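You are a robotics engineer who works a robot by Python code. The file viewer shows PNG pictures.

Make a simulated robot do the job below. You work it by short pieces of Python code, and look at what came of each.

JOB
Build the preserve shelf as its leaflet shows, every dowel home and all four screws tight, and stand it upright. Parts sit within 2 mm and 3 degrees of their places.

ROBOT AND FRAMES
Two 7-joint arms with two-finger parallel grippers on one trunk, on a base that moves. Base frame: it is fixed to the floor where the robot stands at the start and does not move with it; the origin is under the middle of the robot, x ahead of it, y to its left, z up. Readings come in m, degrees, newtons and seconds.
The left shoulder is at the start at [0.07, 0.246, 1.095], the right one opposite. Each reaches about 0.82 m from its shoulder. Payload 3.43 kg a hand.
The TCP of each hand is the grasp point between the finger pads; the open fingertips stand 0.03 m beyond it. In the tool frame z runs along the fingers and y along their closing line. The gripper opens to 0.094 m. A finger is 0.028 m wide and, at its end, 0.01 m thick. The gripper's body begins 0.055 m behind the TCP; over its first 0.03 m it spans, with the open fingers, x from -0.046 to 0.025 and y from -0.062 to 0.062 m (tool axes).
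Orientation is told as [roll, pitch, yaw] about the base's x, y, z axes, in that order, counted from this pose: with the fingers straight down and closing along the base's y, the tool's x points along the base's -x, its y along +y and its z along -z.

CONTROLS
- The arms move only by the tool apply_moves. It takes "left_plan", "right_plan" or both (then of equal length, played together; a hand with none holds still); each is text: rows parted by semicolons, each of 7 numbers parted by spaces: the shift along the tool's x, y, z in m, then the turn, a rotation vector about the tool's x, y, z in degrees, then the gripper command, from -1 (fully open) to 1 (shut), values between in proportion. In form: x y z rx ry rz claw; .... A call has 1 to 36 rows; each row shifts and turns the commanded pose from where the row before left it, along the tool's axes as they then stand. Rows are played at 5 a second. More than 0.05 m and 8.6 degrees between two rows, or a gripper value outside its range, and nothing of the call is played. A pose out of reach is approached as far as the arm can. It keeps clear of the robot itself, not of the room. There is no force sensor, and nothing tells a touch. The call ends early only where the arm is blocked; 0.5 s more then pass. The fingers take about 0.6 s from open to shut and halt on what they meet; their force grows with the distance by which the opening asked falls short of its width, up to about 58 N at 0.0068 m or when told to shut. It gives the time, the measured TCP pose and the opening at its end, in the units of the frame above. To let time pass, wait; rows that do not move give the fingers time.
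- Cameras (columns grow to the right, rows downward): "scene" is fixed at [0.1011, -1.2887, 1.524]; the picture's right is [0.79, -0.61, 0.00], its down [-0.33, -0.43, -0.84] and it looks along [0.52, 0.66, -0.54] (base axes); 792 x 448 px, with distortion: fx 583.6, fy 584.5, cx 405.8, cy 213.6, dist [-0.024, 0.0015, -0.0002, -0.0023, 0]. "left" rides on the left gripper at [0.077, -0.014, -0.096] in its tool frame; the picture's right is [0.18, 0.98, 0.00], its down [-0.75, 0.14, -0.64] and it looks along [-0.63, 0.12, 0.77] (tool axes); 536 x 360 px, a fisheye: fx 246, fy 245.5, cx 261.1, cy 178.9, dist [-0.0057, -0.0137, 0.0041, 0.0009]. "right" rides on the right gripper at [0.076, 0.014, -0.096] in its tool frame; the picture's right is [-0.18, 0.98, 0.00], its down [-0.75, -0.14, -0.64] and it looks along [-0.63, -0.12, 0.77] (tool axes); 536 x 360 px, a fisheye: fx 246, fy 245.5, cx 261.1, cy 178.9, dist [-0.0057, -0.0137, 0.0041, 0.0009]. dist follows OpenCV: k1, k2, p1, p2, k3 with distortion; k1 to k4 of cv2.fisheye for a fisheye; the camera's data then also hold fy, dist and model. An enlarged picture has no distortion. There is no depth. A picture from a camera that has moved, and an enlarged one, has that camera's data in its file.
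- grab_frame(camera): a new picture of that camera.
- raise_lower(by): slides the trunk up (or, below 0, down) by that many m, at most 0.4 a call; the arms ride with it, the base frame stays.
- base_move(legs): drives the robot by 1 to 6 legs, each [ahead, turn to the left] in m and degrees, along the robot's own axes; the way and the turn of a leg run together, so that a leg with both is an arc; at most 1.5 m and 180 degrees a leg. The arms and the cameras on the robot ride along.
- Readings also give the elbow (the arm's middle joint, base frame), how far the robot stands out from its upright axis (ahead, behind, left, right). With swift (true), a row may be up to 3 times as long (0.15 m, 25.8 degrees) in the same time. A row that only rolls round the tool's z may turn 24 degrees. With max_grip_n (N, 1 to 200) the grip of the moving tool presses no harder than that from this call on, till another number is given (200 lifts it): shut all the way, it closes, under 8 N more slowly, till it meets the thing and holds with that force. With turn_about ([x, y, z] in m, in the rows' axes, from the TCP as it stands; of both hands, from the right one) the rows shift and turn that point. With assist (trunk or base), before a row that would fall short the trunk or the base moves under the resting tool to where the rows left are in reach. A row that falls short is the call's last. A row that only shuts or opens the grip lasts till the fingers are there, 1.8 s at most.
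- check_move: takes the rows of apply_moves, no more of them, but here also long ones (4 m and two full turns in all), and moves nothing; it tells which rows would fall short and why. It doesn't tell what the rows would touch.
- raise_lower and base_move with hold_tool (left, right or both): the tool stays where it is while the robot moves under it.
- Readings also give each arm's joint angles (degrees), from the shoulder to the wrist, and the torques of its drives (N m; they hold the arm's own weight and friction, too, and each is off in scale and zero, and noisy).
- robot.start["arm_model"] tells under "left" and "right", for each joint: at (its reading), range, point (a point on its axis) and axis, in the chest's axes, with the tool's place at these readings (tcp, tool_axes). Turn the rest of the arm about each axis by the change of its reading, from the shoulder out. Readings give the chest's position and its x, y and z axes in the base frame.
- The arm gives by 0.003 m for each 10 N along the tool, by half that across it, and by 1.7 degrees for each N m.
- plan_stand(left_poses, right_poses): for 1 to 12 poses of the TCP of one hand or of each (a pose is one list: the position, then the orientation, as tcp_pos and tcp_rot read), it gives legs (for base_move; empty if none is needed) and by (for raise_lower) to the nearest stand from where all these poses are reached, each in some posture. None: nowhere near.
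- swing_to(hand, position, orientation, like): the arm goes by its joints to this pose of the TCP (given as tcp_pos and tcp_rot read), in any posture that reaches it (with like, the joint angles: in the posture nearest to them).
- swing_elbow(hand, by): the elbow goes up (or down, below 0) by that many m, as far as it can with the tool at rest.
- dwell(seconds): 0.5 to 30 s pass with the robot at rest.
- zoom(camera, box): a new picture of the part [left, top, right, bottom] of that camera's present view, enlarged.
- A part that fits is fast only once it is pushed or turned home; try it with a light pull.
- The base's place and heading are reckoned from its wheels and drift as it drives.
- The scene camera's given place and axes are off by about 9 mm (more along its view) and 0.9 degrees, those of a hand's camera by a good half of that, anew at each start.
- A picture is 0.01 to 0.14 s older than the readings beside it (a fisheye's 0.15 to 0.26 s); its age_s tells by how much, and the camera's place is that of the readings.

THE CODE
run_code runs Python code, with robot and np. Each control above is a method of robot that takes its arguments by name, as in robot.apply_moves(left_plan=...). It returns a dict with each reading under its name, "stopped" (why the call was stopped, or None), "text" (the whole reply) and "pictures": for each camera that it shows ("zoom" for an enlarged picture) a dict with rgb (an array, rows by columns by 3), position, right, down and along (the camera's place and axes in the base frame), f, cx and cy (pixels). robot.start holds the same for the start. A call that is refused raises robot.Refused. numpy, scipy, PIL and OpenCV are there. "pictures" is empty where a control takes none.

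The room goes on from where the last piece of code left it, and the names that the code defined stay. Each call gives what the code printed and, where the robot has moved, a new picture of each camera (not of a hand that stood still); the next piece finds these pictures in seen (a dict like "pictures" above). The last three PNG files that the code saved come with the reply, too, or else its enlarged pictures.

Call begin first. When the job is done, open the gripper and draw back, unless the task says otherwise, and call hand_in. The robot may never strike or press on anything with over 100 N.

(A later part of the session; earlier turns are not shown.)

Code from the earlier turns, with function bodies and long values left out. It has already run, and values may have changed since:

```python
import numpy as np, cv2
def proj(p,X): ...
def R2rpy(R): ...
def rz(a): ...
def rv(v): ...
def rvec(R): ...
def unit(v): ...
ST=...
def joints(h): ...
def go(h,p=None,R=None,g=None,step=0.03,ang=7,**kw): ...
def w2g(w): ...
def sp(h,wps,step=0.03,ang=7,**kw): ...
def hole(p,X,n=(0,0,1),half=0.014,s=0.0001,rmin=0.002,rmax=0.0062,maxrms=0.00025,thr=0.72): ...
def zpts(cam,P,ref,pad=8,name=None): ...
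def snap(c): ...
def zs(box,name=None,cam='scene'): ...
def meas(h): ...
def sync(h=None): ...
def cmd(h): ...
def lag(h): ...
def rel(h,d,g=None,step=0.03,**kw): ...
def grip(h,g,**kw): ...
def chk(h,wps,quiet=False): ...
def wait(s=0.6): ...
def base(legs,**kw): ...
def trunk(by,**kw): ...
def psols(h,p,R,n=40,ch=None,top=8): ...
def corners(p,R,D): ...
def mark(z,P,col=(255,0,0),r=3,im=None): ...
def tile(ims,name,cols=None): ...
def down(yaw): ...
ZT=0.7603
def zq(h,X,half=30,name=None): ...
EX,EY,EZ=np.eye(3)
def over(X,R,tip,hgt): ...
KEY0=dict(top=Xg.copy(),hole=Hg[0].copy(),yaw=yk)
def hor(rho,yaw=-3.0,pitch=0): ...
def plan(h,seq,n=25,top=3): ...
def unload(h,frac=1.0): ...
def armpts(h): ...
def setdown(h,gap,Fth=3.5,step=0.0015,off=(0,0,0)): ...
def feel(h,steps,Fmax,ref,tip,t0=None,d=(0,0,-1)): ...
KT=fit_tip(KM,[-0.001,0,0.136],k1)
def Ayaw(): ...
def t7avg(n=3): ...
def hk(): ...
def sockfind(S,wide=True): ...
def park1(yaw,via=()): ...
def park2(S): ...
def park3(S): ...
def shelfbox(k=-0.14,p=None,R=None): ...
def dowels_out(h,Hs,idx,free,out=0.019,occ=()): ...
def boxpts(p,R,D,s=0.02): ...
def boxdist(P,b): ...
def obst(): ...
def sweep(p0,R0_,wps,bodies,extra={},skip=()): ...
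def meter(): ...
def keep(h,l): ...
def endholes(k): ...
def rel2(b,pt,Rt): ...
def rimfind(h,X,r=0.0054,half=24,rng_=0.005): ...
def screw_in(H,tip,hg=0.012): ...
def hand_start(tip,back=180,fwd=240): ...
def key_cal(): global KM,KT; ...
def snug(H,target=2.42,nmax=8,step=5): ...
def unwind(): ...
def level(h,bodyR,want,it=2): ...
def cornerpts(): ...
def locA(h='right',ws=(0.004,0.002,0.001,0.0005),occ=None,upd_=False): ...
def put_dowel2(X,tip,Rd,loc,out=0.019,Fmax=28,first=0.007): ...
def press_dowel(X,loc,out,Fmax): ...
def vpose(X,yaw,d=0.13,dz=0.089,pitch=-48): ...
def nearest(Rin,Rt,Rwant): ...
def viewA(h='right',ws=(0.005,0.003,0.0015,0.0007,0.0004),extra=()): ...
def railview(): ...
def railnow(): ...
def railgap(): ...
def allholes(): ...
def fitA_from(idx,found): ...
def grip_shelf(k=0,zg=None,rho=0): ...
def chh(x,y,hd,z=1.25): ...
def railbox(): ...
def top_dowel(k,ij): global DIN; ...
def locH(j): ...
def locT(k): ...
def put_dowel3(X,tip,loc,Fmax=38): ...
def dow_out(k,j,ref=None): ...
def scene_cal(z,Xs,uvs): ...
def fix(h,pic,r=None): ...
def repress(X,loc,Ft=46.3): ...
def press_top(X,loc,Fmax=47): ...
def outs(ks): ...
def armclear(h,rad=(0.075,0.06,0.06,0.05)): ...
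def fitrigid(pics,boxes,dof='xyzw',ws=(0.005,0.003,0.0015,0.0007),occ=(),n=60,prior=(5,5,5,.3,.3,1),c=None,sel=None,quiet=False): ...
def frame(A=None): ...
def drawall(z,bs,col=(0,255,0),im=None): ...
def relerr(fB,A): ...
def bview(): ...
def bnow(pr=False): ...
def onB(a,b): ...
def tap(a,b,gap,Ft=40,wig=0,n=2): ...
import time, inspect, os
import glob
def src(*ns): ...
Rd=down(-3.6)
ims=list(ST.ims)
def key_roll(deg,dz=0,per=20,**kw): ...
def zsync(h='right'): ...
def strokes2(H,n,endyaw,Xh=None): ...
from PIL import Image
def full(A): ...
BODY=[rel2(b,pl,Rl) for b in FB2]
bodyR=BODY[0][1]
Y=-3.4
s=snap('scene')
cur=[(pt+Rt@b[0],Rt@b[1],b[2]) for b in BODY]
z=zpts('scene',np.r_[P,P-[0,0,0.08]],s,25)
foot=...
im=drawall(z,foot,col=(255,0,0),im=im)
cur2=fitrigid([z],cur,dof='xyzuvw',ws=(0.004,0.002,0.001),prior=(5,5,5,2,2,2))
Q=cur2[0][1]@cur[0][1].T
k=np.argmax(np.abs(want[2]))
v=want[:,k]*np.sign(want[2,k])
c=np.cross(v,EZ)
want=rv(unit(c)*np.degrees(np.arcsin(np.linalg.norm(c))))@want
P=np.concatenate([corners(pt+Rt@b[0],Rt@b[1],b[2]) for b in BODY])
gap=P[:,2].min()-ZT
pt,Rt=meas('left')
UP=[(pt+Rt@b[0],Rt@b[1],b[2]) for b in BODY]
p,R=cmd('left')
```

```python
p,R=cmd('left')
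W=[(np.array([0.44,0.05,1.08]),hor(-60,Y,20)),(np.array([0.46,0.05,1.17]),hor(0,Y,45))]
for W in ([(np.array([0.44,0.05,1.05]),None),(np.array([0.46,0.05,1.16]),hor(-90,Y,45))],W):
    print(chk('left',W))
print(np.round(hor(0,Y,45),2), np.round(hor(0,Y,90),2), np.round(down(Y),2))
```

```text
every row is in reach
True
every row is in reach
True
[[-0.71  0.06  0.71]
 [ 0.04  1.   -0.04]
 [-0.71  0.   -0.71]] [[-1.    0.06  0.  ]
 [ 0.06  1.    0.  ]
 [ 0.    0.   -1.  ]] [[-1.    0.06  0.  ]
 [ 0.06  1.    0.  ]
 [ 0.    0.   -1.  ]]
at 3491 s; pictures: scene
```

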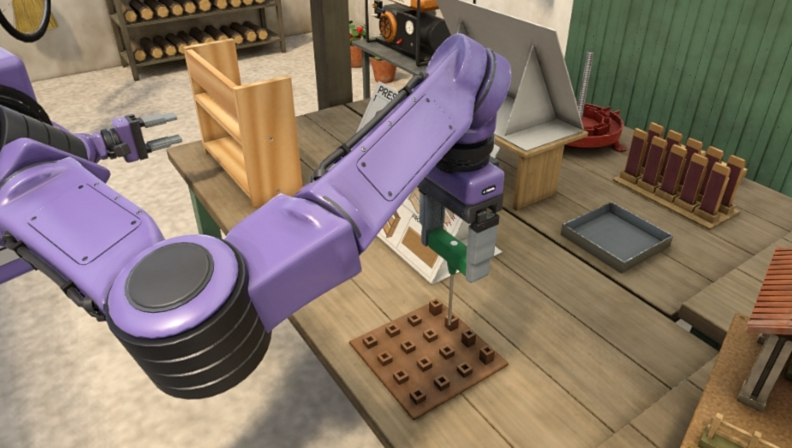

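```python
def endpts(side):
    # back-edge points where bottom shelf, mid shelf and rail meet the given side
    S=UP[side]; n=unit(UP[4][0]-UP[0][0])*(1 if side==0 else -1); f=S[0]+n*0.008; out=[]
    for b in (UP[3],UP[1],UP[2]):
        C=corners(*b); C=C[np.abs((C-f)@n)<0.004]; C=C[np.argsort(C[:,0])[:2]]; out.append(C.mean(0))
    return np.array(out),n
def inspect_side(side):
    E,n=endpts(side); ims=[]; Rv=hor(0,Y-0.4)
    for X,zc in ((E[0],0.075),(E[1],0.085),(E[2],0.13)):
        cam=X+Rv[:,2]*(-0.215)+[0,0,zc]+n*0.002; p=cam-Rv@np.array([0.077,-0.014,-0.096])
        sp('left',[(p,Rv,w2g(0.09))],settle=0.6); z=zq('left',X,48 if zc<0.08 else 24); ims.append(z['rgb'][::-1,::-1])
    return ims
sp('left',[(np.array([0.44,0.08,1.03]),hor(0,Y))],settle=0.3)
ims=inspect_side(4); Image.fromarray(np.concatenate(ims,1)).save('a.png')
```

```text
Traceback (most recent call last):
  File "code291", line 14, in <module>
    sp('left',[(np.array([0.44,0.08,1.03]),hor(0,Y))],settle=0.3)
    ~~^^^^^^^^^^^^^^^^^^^^^^^^^^^^^^^^^^^^^^^^^^^^^^^^^^^^^^^^^^^
Refused: 0.3 is not a number from 0.5 to 30
at 3494 s; pictures: scene, left
```

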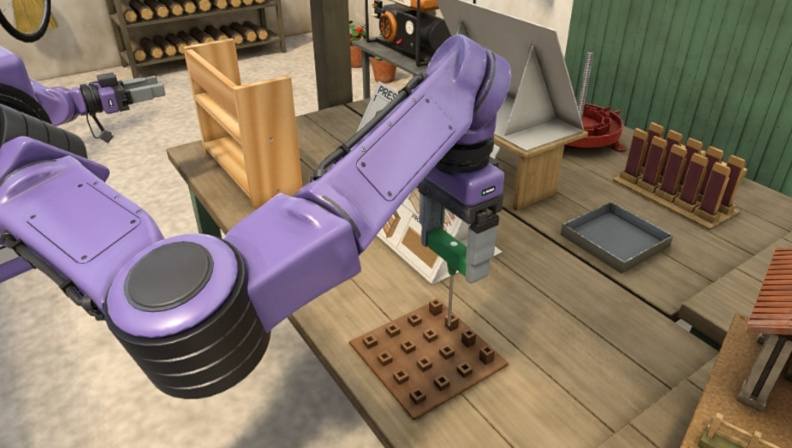

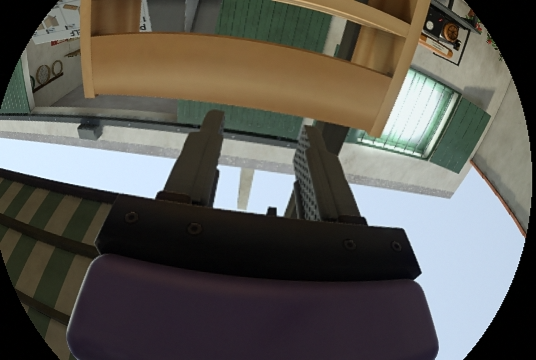

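```python
wait(0.5); sync('left')
def inspect_side(side,order=(0,1,2)):
    E,n=endpts(side); ims={}; Rv=hor(0,Y-0.4,30); fw=rz(Y-0.4)[:,0]
    for i in order:
        X=E[i]; cam=X-fw*0.22+[0,0,(0.05,0.04,0.06)[i]]+n*0.002; p=cam-Rv@np.array([0.077,-0.014,-0.096])
        sp('left',[(p,Rv,w2g(0.09))],settle=0.6); z=zq('left',X,48 if i==0 else 26); ims[i]=z['rgb'][::-1,::-1]
    return [ims[i] for i in range(3)]
ims=inspect_side(4); Image.fromarray(np.concatenate(ims,1)).save('a.png')
```

```text
left hand would fall short: row 3, 4 (row 3: joint 3, 5 at its end (1 is at the shoulder); short by 0.005 m and 1.0 degrees; another posture of the arm reaches the last pose; with assist the robot looks for a place from which the rows are in reach)
Traceback (most recent call last):
  File "code292", line 9, in <module>
    ims=inspect_side(4); Image.fromarray(np.concatenate(ims,1)).save('a.png')
  File "code292", line 7, in inspect_side
    sp('left',[(p,Rv,w2g(0.09))],settle=0.6); z=zq('left',X,48 if i==0 else 26); ims[i]=z['rgb'][::-1,::-1]
    ~~^^^^^^^^^^^^^^^^^^^^^^^^^^^^^^^^^^^^^^
RuntimeError: not in reach
at 3494 s; pictures: scene, left
```

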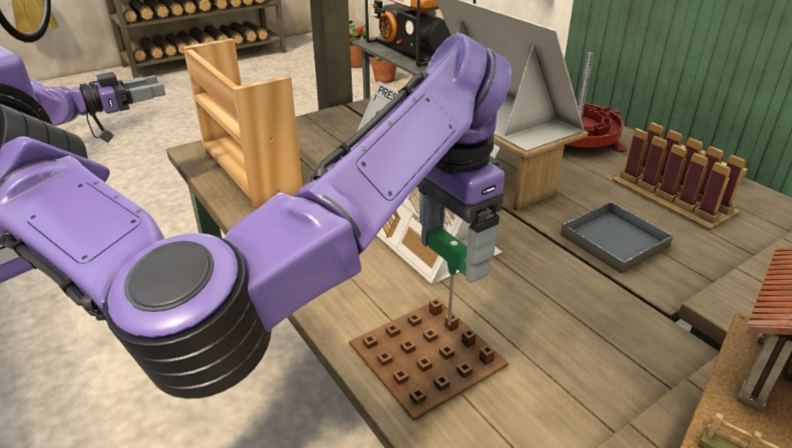

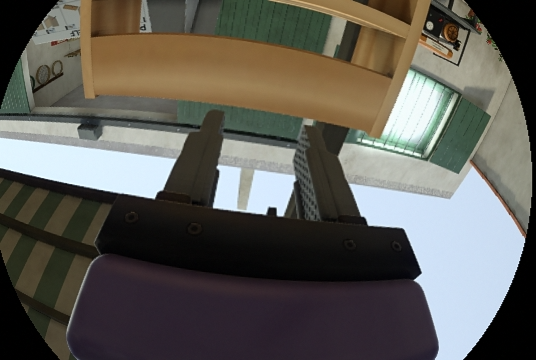

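```python
print(joints('left'))
def inspect_side(side,order=(0,1,2)):
    E,n=endpts(side); ims={}; Rv=hor(0,Y-0.4,0); fw=rz(Y-0.4)[:,0]
    for i in order:
        X=E[i]; cam=X-fw*0.215-[0,0,(0.06,0.04,0.015)[i]]+n*0.002; p=cam-Rv@np.array([0.077,-0.014,-0.096])
        sp('left',[(p,Rv,w2g(0.09))],settle=0.6); z=zq('left',X,48 if i==0 else 20); ims[i]=cv2.resize(np.ascontiguousarray(z['rgb'][::-1,::-1]),(500,500))
    return [ims[i] for i in range(3)]
ims=inspect_side(4); Image.fromarray(np.concatenate(ims,1)).save('a.png'); print(joints('left'))
```

```text
[  35.8   94.4  102.8  108.6 -105.    46.8  -18.9]
left hand would fall short: row 3 (row 3: the arm is stretched; short by 0.008 m and 0.0 degrees; the last pose is in reach with the trunk moved by -0.1 m; with assist the robot looks for a place from which the rows are in reach)
Traceback (most recent call last):
  File "code293", line 9, in <module>
    ims=inspect_side(4); Image.fromarray(np.concatenate(ims,1)).save('a.png'); print(joints('left'))
  File "code293", line 7, in inspect_side
    sp('left',[(p,Rv,w2g(0.09))],settle=0.6); z=zq('left',X,48 if i==0 else 20); ims[i]=cv2.resize(np.ascontiguousarray(z['rgb'][::-1,::-1]),(500,500))
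    ~~^^^^^^^^^^^^^^^^^^^^^^^^^^^^^^^^^^^^^^
RuntimeError: not in reach
at 3498 s; pictures: scene, left, 5063_zoom.png, 5067_zoom.png
```

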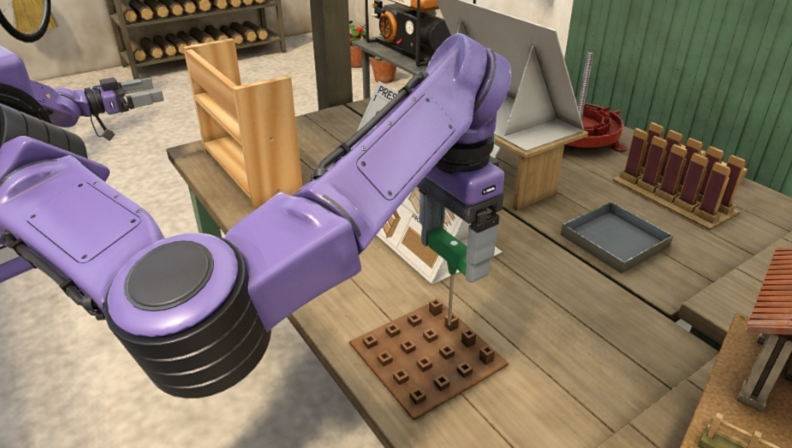

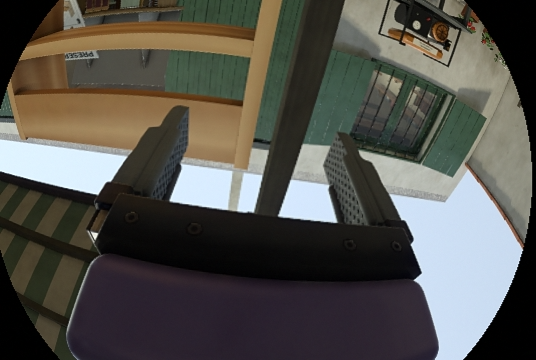

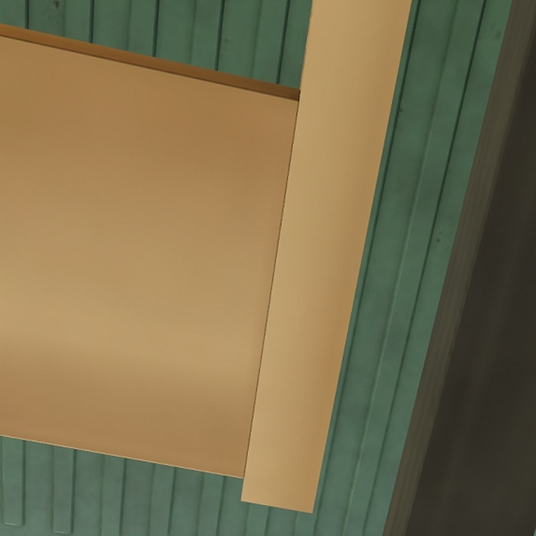

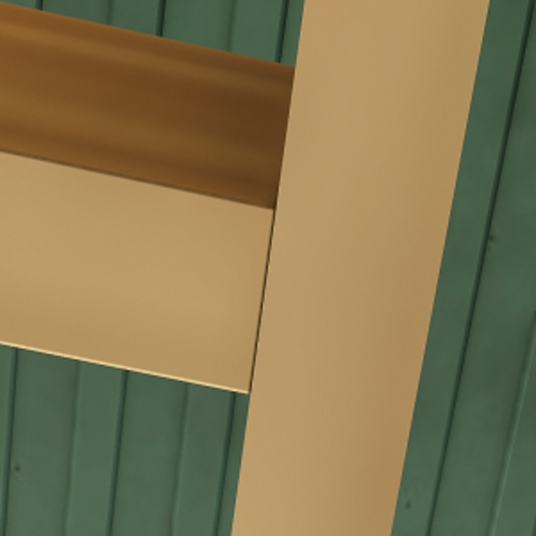

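```python
def look(side,i,dz,dist=0.215,half=20):
    E,n=endpts(side); Rv=hor(0,Y-0.4,0); fw=rz(Y-0.4)[:,0]; X=E[i]; cam=X-fw*dist-[0,0,dz]+n*0.002; p=cam-Rv@np.array([0.077,-0.014,-0.096])
    sp('left',[(p,Rv,w2g(0.09))],settle=0.6); pr=snap('left'); uv=proj(pr,X[None])[0]; s=half*246/1000/dist
    t=max(0,uv[1]-s); z=zs([uv[0]-s,t,uv[0]+s,t+2*s],None,'left'); return cv2.resize(np.ascontiguousarray(z['rgb'][::-1,::-1]),(400,400))
ims=[look(4,2,0.0,0.225)]
sp('left',[(cmd('left')[0]+[0,0,0.08],None)])
ims+=[look(0,1,0.04),look(0,0,0.06,half=48)]
Image.fromarray(np.concatenate(ims,1)).save('a.png')
ims.append(look(0,2,0.005)); Image.fromarray(np.concatenate(ims,1)).save('a.png')
```

```text
at 3509 s; pictures: scene, left, a.png
```

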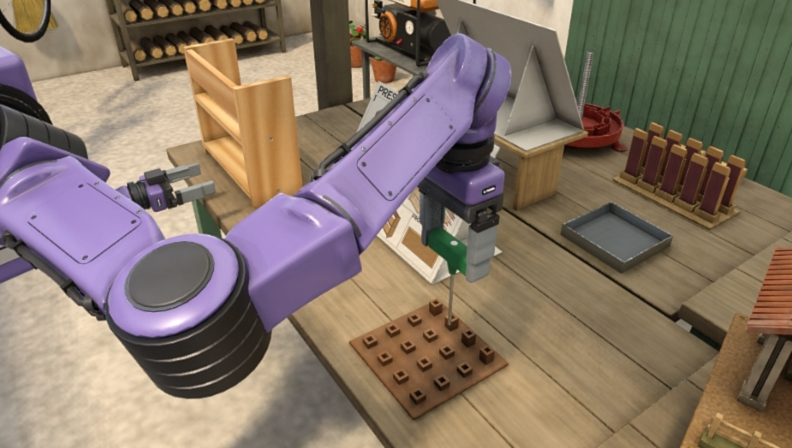

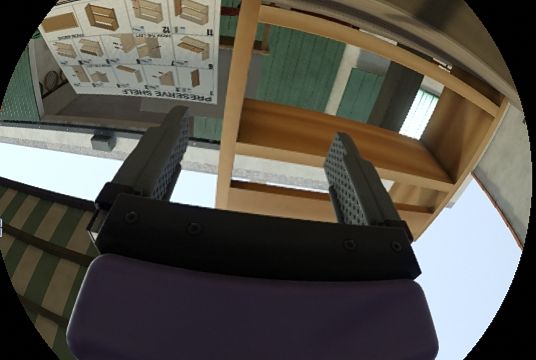

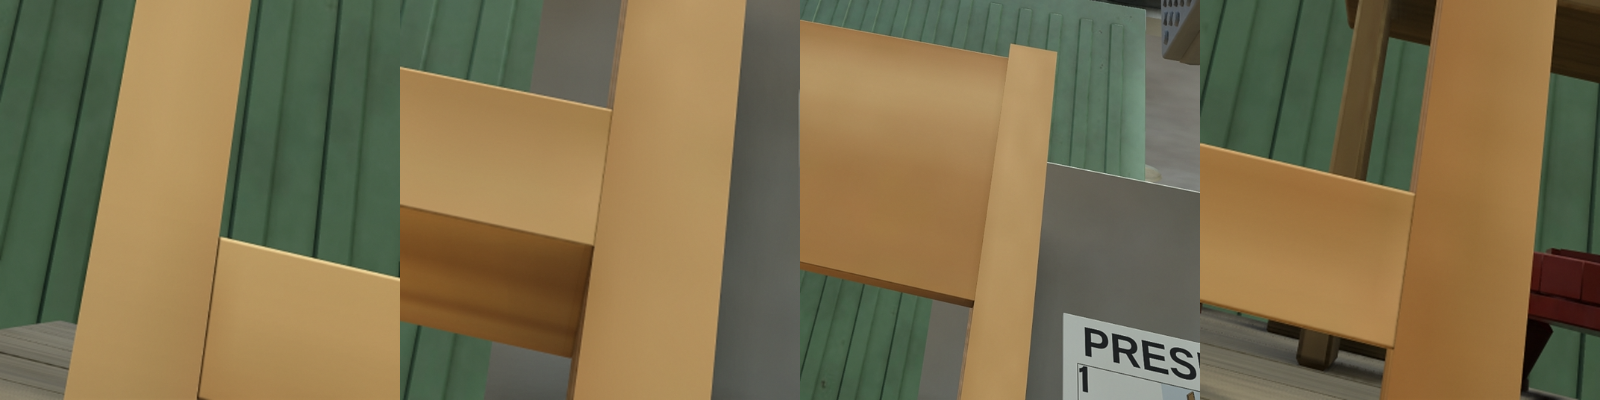

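```python
src('armclear','psols','plan','vpose')
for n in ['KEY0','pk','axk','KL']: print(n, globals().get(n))
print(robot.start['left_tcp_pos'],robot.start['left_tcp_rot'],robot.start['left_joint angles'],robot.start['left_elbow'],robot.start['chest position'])
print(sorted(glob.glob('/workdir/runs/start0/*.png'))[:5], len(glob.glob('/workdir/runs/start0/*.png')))
```

```text
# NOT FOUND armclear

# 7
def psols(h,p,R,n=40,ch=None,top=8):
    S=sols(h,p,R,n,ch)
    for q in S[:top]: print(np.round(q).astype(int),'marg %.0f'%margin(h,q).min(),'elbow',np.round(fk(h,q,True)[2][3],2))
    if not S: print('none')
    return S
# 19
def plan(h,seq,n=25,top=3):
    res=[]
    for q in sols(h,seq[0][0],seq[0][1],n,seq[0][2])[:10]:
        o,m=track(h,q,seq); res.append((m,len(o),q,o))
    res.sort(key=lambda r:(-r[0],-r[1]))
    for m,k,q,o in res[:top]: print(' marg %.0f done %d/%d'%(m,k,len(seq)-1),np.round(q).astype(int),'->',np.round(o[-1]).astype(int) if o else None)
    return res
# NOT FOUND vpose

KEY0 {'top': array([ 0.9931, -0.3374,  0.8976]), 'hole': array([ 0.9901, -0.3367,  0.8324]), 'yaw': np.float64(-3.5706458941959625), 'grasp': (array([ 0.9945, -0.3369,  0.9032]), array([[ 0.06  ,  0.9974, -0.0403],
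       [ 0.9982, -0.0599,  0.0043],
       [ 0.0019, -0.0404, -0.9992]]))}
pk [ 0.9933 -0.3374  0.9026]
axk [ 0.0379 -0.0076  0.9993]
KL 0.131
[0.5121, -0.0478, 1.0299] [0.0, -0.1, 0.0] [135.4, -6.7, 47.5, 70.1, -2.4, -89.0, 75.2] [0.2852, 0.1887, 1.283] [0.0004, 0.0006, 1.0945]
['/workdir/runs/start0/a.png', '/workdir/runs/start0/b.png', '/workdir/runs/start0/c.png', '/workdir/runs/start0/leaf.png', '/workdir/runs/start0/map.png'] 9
at 3509 s; pictures: none, as the robot has not moved
```

```python
src('sols','fk','track','margin','boxdist')
f=armclear; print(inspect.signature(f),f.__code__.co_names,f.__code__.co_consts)
print(joints('left'),joints('right'),ST.r['chest position'],ST.r['trunk travel left (down, up)'])
```

```text
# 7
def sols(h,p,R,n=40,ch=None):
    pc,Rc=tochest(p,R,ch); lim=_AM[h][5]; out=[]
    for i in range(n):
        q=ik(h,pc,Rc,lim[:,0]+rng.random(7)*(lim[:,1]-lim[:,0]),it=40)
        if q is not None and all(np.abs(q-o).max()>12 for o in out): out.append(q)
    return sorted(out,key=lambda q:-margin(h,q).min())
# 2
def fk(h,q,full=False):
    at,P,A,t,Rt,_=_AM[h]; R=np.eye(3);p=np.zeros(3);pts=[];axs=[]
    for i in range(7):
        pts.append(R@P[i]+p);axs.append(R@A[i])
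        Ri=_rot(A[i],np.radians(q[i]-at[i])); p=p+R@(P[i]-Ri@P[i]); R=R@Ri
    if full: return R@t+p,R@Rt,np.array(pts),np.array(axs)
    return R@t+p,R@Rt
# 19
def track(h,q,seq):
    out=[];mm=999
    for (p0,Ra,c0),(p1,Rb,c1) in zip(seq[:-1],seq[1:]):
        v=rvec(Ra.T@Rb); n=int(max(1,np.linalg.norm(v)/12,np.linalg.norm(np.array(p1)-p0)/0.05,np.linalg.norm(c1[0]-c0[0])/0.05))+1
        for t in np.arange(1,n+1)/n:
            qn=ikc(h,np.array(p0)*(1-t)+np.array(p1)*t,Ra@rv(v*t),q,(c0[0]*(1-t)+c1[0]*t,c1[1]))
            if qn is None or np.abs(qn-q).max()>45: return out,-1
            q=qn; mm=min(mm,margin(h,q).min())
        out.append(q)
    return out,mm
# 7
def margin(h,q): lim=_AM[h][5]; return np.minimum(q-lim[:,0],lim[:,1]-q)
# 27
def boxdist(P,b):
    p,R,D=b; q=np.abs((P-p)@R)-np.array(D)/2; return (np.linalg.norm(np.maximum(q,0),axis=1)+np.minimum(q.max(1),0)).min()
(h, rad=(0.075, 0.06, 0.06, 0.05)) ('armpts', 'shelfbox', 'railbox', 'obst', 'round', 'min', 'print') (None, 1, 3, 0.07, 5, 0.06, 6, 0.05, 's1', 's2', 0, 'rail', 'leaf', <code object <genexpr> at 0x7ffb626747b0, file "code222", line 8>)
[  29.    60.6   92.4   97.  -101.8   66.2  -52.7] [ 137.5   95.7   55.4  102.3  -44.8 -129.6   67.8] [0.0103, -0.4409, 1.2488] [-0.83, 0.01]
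at 3509 s; pictures: none, as the robot has not moved
```

```python
p,R=cmd('left'); sp('left',[(p+[-0.04,0.03,0.05],None,w2g(0.04)),(np.array([0.36,0.10,1.0]),None)],settle=0.5); print(joints('left'),ST.r['left_elbow'])
b=np.array([0.008,-0.441,0]); Rb=rz(9.9)
for rp,yaw in [((0.15,0.60,1.15),45),((0.15,0.60,1.15),90),((0.22,0.55,1.20),45)]:
    pw=b+Rb@np.array(rp); print(rp,yaw,pw); S_=psols('left',pw,down(yaw+10),top=3)
```

```text
[  27.4  101.1   97.4  109.  -117.2   64.2  -17.4] [-0.0213, 0.0972, 1.2729]
(0.15, 0.6, 1.15) 45 [0.0526 0.1759 1.15  ]
[140   6 -90 118  66 -75 -47] marg 26 elbow [0.25 0.31 0.22]
[ 110    9 -100  118  102 -105  -50] marg 26 elbow [0.33 0.32 0.1 ]
[  87   14 -106  118  134 -135  -38] marg 26 elbow [ 0.34  0.35 -0.  ]
(0.15, 0.6, 1.15) 90 [0.0526 0.1759 1.15  ]
[  97   12 -104  118  120 -121    0] marg 26 elbow [0.34 0.33 0.04]
[115   8 -98 118  96 -99  -6] marg 26 elbow [0.32 0.32 0.12]
[  89   14 -106  118  132 -133    6] marg 26 elbow [0.34 0.34 0.  ]
(0.22, 0.55, 1.2) 45 [0.1302 0.1386 1.2   ]
[  96   -2 -112  120  123 -134  -26] marg 21 elbow [0.36 0.26 0.04]
[ 106   -6 -107  120 -154  120   66] marg 10 elbow [0.35 0.25 0.09]
[  97  126  111  120  -13 -155  107] marg 9 elbow [-0.08  0.5  -0.01]
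at 3512 s; pictures: scene, left
```

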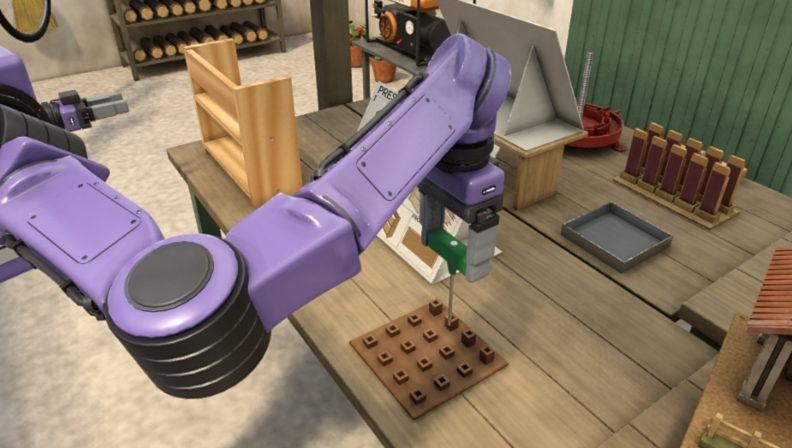

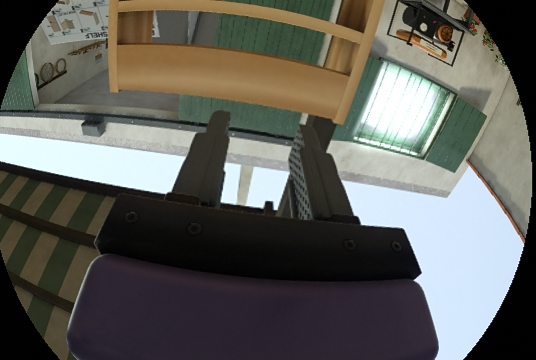

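```python
cands=[[(np.array([0.20,0.20,0.92]),hor(0,10,45)),(np.array([-0.10,0.22,0.80]),hor(0,20,90))],
 [(np.array([0.20,0.20,0.92]),hor(-45,10,30)),(np.array([-0.10,0.20,0.80]),hor(-90,10,80))],
 [(np.array([0.22,0.22,0.95]),hor(0,30,10)),(np.array([-0.05,0.32,0.85]),hor(0,70,30))],
 [(np.array([0.30,0.16,1.2]),hor(0,10,0)),(np.array([0.25,0.22,1.38]),hor(0,20,-15))]]
for W in cands: print(chk('left',W))
```

```text
every row is in reach
True
every row is in reach
True
every row is in reach
True
every row is in reach
True
at 3512 s; pictures: scene
```

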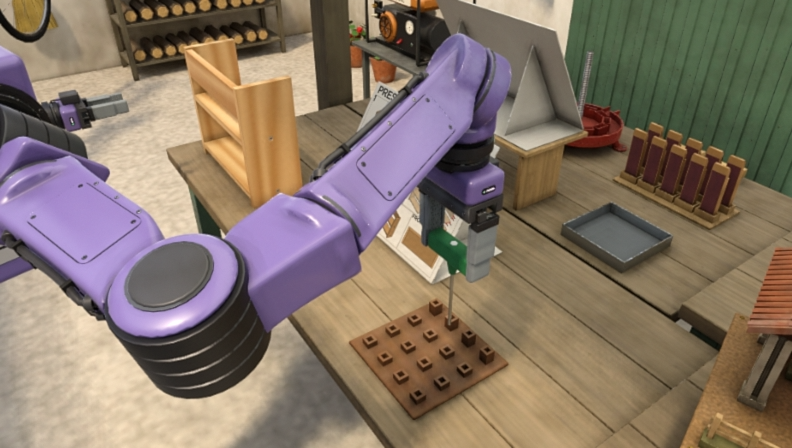

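```python
W=[(np.array([0.20,0.18,0.92]),hor(0,10,45)),(np.array([-0.10,0.15,0.80]),hor(0,20,90))]
sp('left',W,settle=0.5); print(joints('left'),ST.r['left_elbow'],ST.r['stands out'])
pg,Rg=KEY0['grasp']; print(R2rpy(Rg))
f=armpts; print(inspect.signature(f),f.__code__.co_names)
for bx,by,hd in [(0.436,-0.4426,8.6),(0.40,-0.373,9.9),(0.42,-0.37,9.9),(0.42,-0.37,20)]:
    ch=(np.array([bx,by,1.259]),rz(hd)); print(bx,by,hd)
    seq=[(np.array([0.90,-0.70,1.22]),down(-3.6),ch),(np.array([0.96,-0.34,1.22]),down(-93.6),ch),(pg+[0,0,0.09],Rg,ch),(pg,Rg,ch)]
    o=plan('right',seq,n=20,top=2)
```

```text
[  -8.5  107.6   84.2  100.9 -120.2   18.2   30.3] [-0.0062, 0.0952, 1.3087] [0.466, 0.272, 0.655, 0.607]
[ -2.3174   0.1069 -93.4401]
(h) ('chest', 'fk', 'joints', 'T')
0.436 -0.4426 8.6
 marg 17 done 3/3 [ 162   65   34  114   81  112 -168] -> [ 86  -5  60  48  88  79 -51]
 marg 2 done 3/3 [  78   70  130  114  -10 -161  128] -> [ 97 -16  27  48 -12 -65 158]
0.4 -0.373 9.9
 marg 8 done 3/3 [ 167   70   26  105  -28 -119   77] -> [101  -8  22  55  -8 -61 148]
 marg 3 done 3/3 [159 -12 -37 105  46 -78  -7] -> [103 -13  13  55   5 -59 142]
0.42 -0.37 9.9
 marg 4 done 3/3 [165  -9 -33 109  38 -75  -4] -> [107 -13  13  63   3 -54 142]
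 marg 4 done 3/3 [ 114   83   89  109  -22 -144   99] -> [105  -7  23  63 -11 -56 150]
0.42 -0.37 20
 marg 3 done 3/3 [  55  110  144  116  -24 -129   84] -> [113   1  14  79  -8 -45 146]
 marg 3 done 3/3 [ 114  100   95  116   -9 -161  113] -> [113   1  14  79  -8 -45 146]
at 3517 s; pictures: scene, left
```

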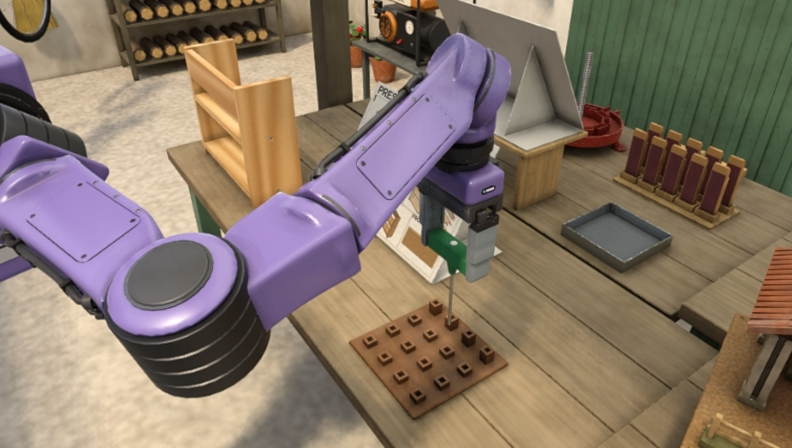

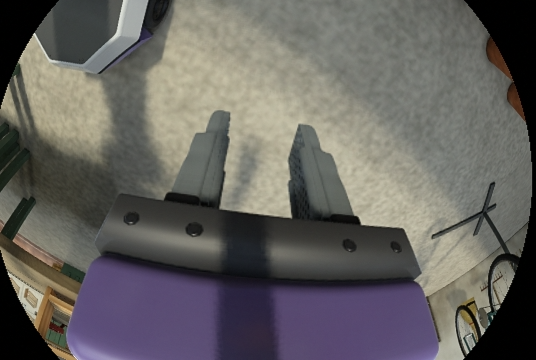

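```python
W=[(np.array([0.56,-0.70,1.20]),Rd),(np.array([0.52,-0.52,1.24]),down(-30)),(np.array([0.50,-0.41,1.24]),down(-93.6))]
ok=chk('right',W)
if ok: sp('right',W,settle=0.6)
print(joints('right'),ST.r['right_elbow'],ST.r['chest position'])
```

```text
every row is in reach
[152.9   4.7  37.6  87.8   5.  -87.5 167.9] [0.2728, -0.6509, 1.4968] [0.0099, -0.4404, 1.2493]
at 3523 s; pictures: scene, right
```

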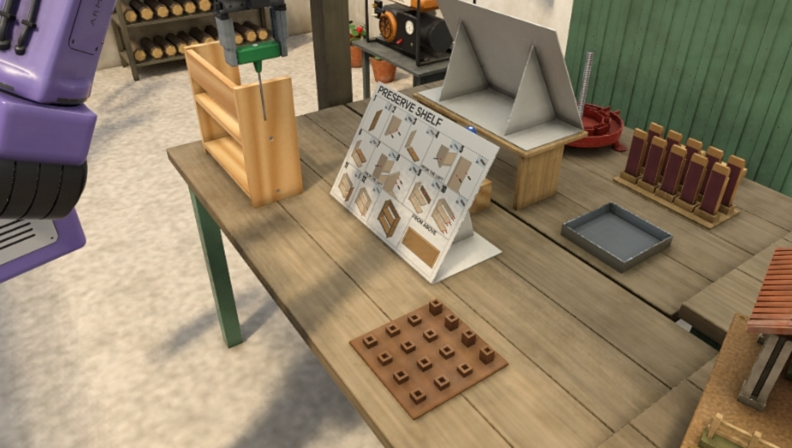

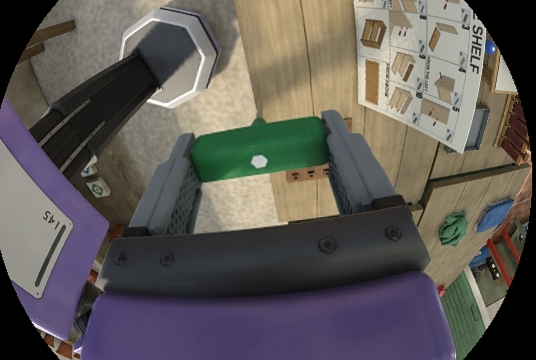

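```python
trunk(0.008); base([[0.28,0]]); print(meas('right')[0],meas('left')[0],ST.r['left_elbow'],ST.r['chest position'])
```

```text
chest [0.0088, -0.4405, 1.2556]
base [0.2878, -0.3883, 9.5] out [0.542, 0.272, 0.655, 0.319]
[ 0.7746 -0.3631  1.2473] [0.1822 0.1969 0.8085] [0.2791, 0.1439, 1.3157] [0.2874, -0.3929, 1.254]
at 3527 s; pictures: scene, right, left
```

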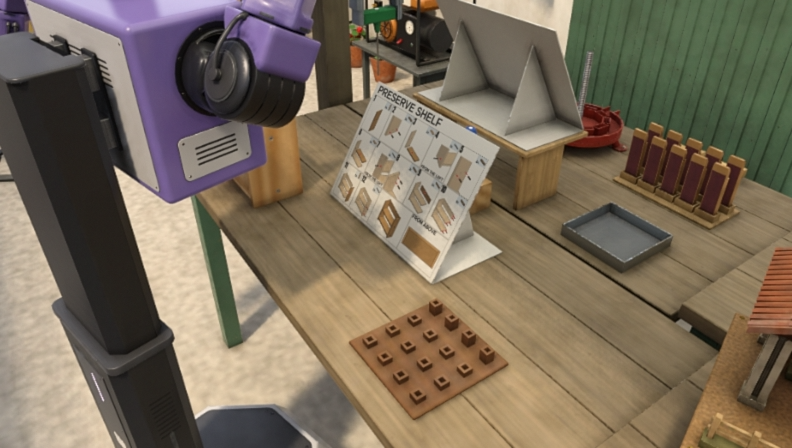

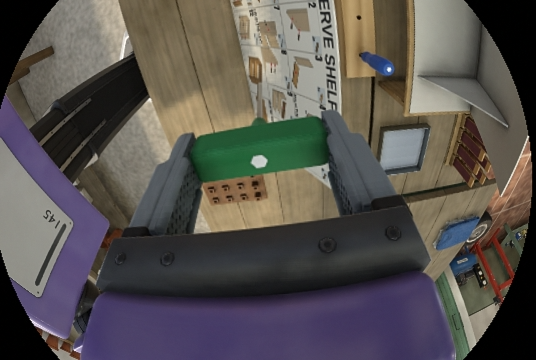

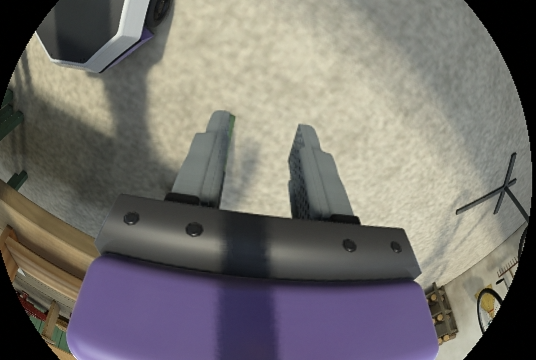

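```python
base([[0.12,0]]); print(meas('right')[0],meas('left')[0],ST.r['chest position'],joints('right'))
Hk=KEY0['hole'].copy(); Rh=down(-93.6)
print(chk('right',[(over(Hk,Rh,KT,0.26),Rh),(over(Hk,Rh,KT,0.02),Rh),(pg,Rg)]))
z=zq('right',Hk,90); tile([mark(z,[Hk])],'a.png')
```

```text
base [0.4118, -0.37, 9.9] out [0.542, 0.272, 0.655, 0.319]
[ 0.8943 -0.3426  1.248 ] [0.3019 0.2165 0.8085] [0.4079, -0.3724, 1.255] [153.2   4.5  37.4  87.5   5.5 -87.8 167.7]
every row is in reach
True
at 3529 s; pictures: scene, right, left, a.png
```

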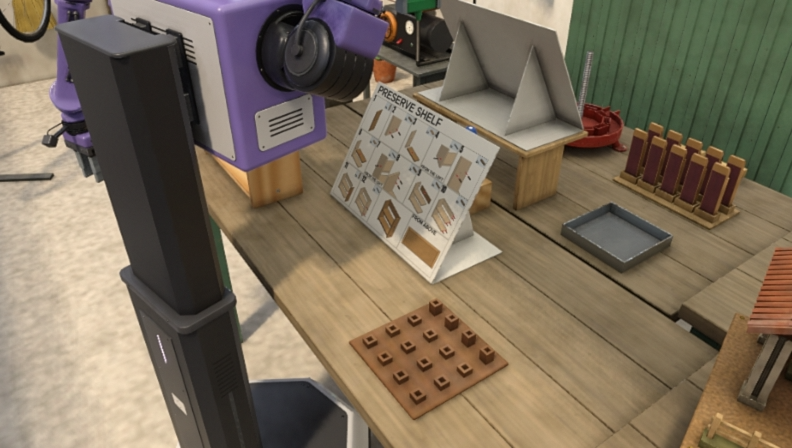

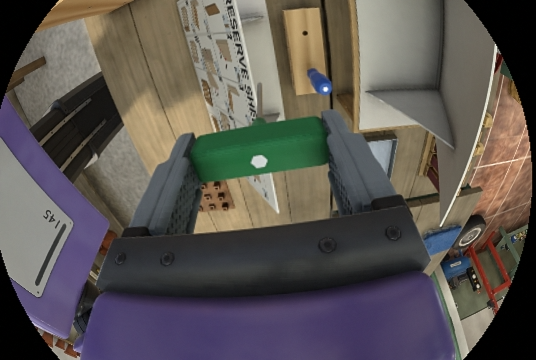

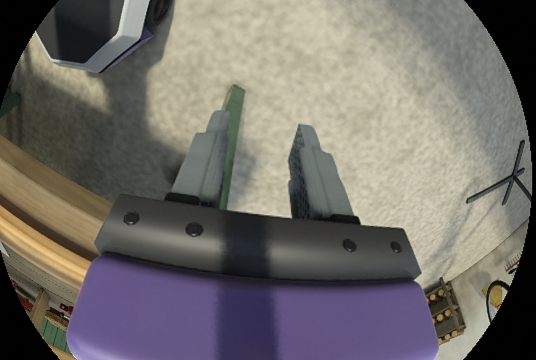

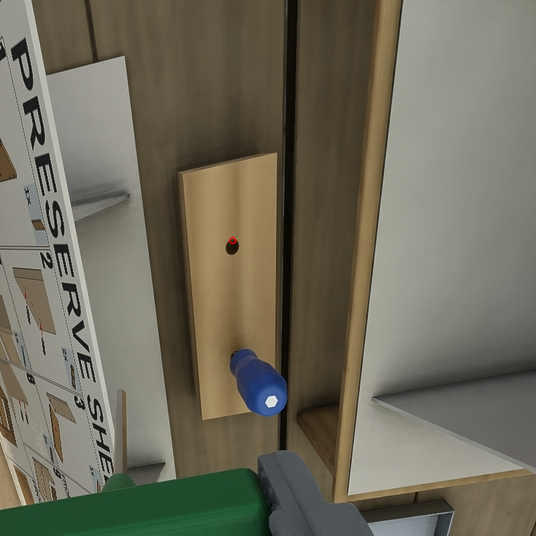

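```python
Hk1=Hk+[0,-0.0045,0]
sp('right',[(over(Hk1,Rh,KT,0.26),Rh),(over(Hk1,Rh,KT,0.12),Rh,None,0.02)],settle=0.6); print(joints('right'),ST.r['right_elbow'])
z=zq('right',Hk1,30); o=hole(z,Hk1,half=0.013); print(None if o is None else (o['X']-Hk1)*1000); ims=[mark(z,[Hk1])]
if o is not None: Hk1=o['X'].copy()
sp('right',[(over(Hk1,Rh,KT,0.04),Rh,None,0.015)],settle=0.6); print(joints('right'),ST.r['right_elbow'])
z=zq('right',Hk1,30); o=hole(z,Hk1,half=0.013); print(None if o is None else (o['X']-Hk1)*1000); ims.append(mark(z,[Hk1,z['tp']+z['tR']@KT])); tile(ims,'a.png')
```

```text
[130.   -5.9  23.7  72.2   2.9 -70.6 151.1] [0.746, -0.5226, 1.4178]
[0.8507 1.2746 0.    ]
[121.1  -8.   21.4  70.7  -1.6 -61.4 149. ] [0.7661, -0.5096, 1.377]
[ 0.3227 -0.4991  0.    ]
at 3534 s; pictures: scene, right, a.png
```

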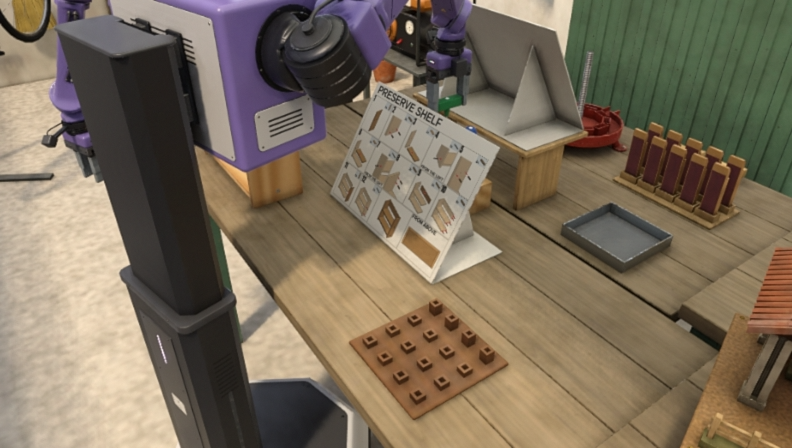

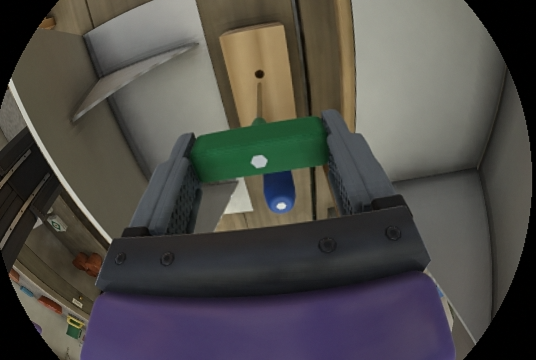

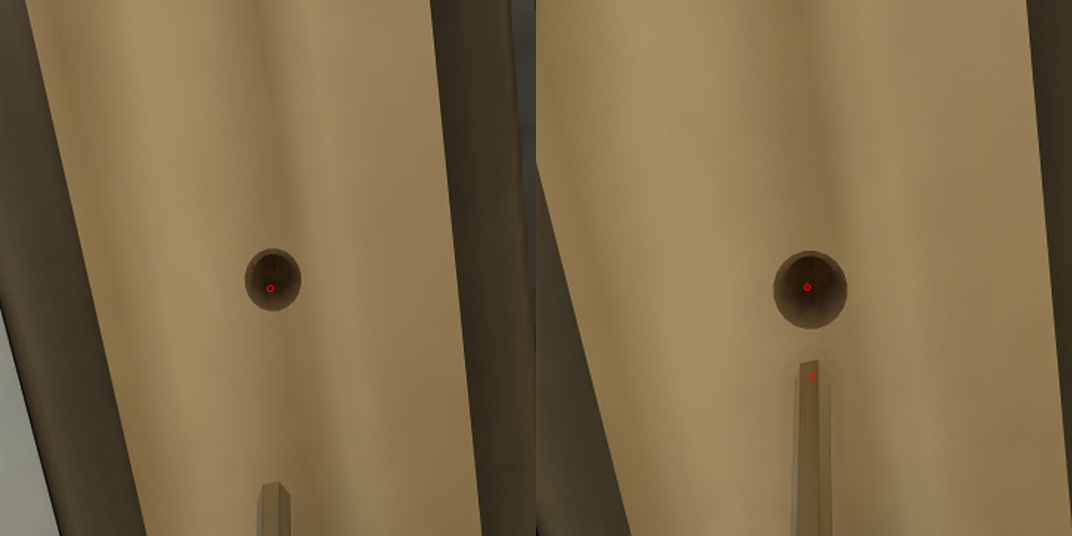

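```python
Hk1=o['X'].copy(); e=Hk1+[0,0,0.006]-(z['tp']+z['tR']@KT); rel('right',e,step=0.01,free=False,settle=0.6)
z=zq('right',Hk1,22); print((z['tp']+z['tR']@KT-Hk1)*1000); ims=[mark(z,[Hk1,z['tp']+z['tR']@KT])]; tile(ims,'a.png')
hit=feel('right',[0.010,0.015,0.020,0.015,0.006,0.003,0.002,0.0015,0.001,0.001],3,Hk1,KT); print(hit)
```

```text
[0.4101 0.697  5.4889]
  tip [ 0.2  0.1 -4.8] F [0.1 0.1 0.2] lag [-0.4 -0.2  1.3 -0.   0.1 -0.1]
  tip [  1.3  -0.4 -18.9] F [-0.  -0.2  0.9] lag [-1.4  0.3  0.4  0.   0.1 -0.1]
  tip [  0.   -1.  -39.3] F [ 0.3 -0.1 -0.7] lag [-0.3  0.9  0.8  0.   0.1 -0.1]
  tip [ -0.1  -0.8 -54.2] F [ 0.4 -0.1 -0.2] lag [-0.1  0.7  0.7  0.1  0.1 -0.1]
  tip [ -0.6   0.1 -59.7] F [ 0.6 -0.1 -0.9] lag [ 0.2 -0.2  0.2  0.   0.  -0.1]
  tip [ -0.3  -0.4 -62.7] F [ 0.3 -0.3  0.4] lag [ 0.1  0.3  0.2  0.   0.1 -0.1]
  tip [  0.5   0.4 -65.1] F [ 0.8 -0.2 -0.4] lag [-0.5 -0.5  0.6 -0.   0.2 -0. ]
  tip [  0.3   0.5 -65.2] F [ 0.2 -0.5  3.2] lag [-0.3 -0.7 -0.7  0.1  0.1 -0.1]
True
at 3548 s; pictures: scene, right, a.png
```

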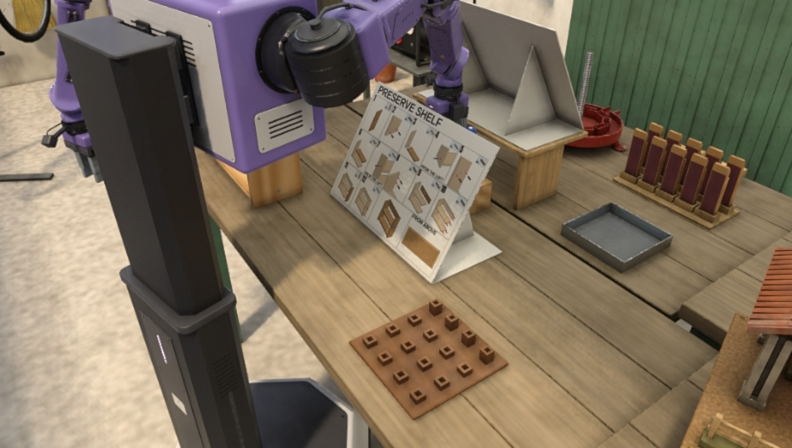

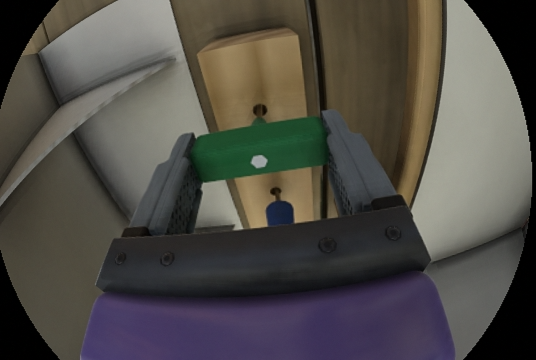

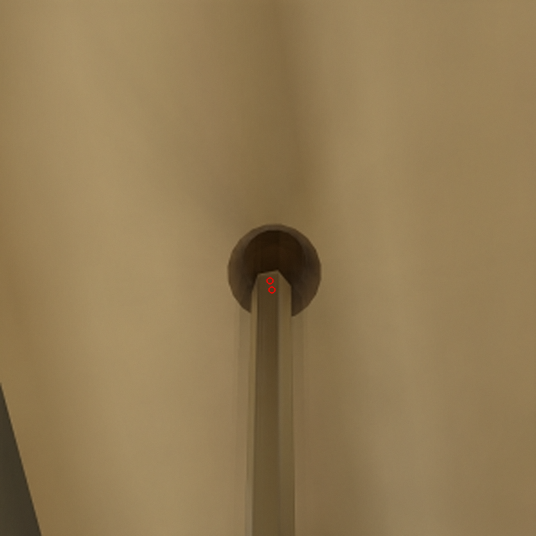

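```python
p,R=cmd('right'); tipc=p+R@KT+[0,0,0.0006]; Q=rv(rz(-3.6)@np.array([0,2.2,0])); R2=Q@R
go('right',tipc-R2@KT,R2,ang=1,free=False,settle=0.5); print(np.round(lag('right'),1))
grip('right',w2g(0.079),settle=0.5); grip('right',w2g(0.087),settle=0.6); print(ST.r['right_width'])
p,R=cmd('right'); sp('right',[(p-R[:,2]*0.05,None,None,0.008),(p-R[:,2]*0.05+[-0.002,0,0.06],None,None,0.015)],settle=0.6)
z=zq('right',Hk1+[0,-0.03,0.06],90); tile([mark(z,[KEY0['top']+(Hk1-KEY0['hole'])])],'a.png')
```

```text
[-0.6  0.5 -0.8 -0.2 -0.1 -0.1]
0.0867
at 3556 s; pictures: scene, right, a.png
```

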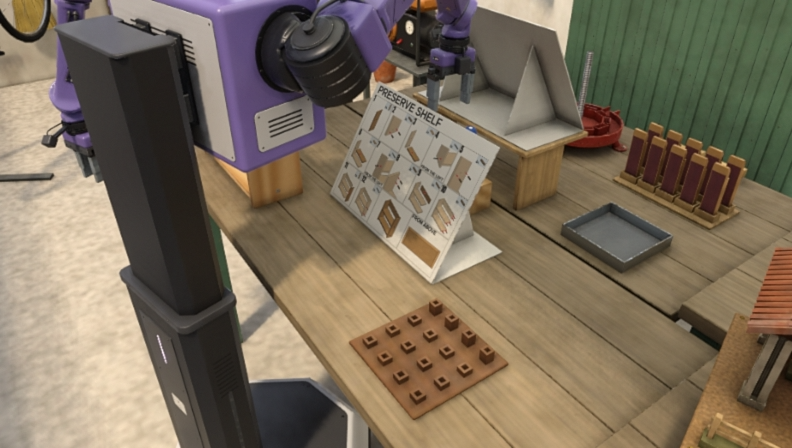

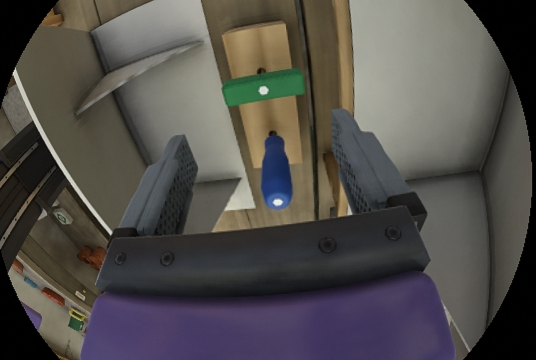

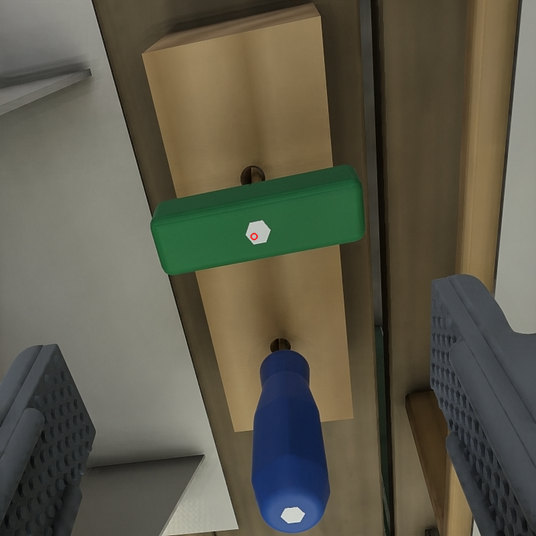

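```python
p,R=cmd('right'); sp('right',[(np.array([0.98,-0.34,1.16]),Rh),(np.array([0.92,-0.35,1.23]),Rh)],settle=0.5)
base([[-0.42,0]])
sp('right',[(np.array([0.42,-0.47,1.22]),down(-30),w2g(0.094))],settle=0.5); grip('left',-1,settle=0.5)
print(meas('right')[0],meas('left')[0],ST.r['left_width'],ST.r['right_width'])
wait(2)
s=snap('scene'); s0=robot.start['pictures']['scene']['rgb']
Image.fromarray(np.concatenate([s0,s['rgb']],0)).save('a.png')
P=np.concatenate([corners(*b) for b in UP]); z=zpts('scene',P,s,25); F_=fitrigid([z],UP,dof='xyzuvw',ws=(0.005,0.002,0.001),prior=(5,5,5,2,2,2))
Image.fromarray(z['rgb']).save('b.png'); print(np.round(F_[0][1],3))
```

```text
base [-0.0026, -0.448, 9.9] out [0.571, 0.272, 0.655, 0.309]
[ 0.4198 -0.4722  1.2195] [-0.116   0.143   0.8088] 0.0934 0.094
rigid n=2140 inl=0.71 rms=0.136 x [-1.7   3.84  0.56 -0.13 -0.31 -0.15] sd [0.04 0.09 0.05 0.   0.   0.  ]
[[ 0.998  0.002  0.065]
 [-0.065 -0.001  0.998]
 [ 0.002 -1.    -0.001]]
at 3568 s; pictures: scene, right, left, a.png, b.png
```

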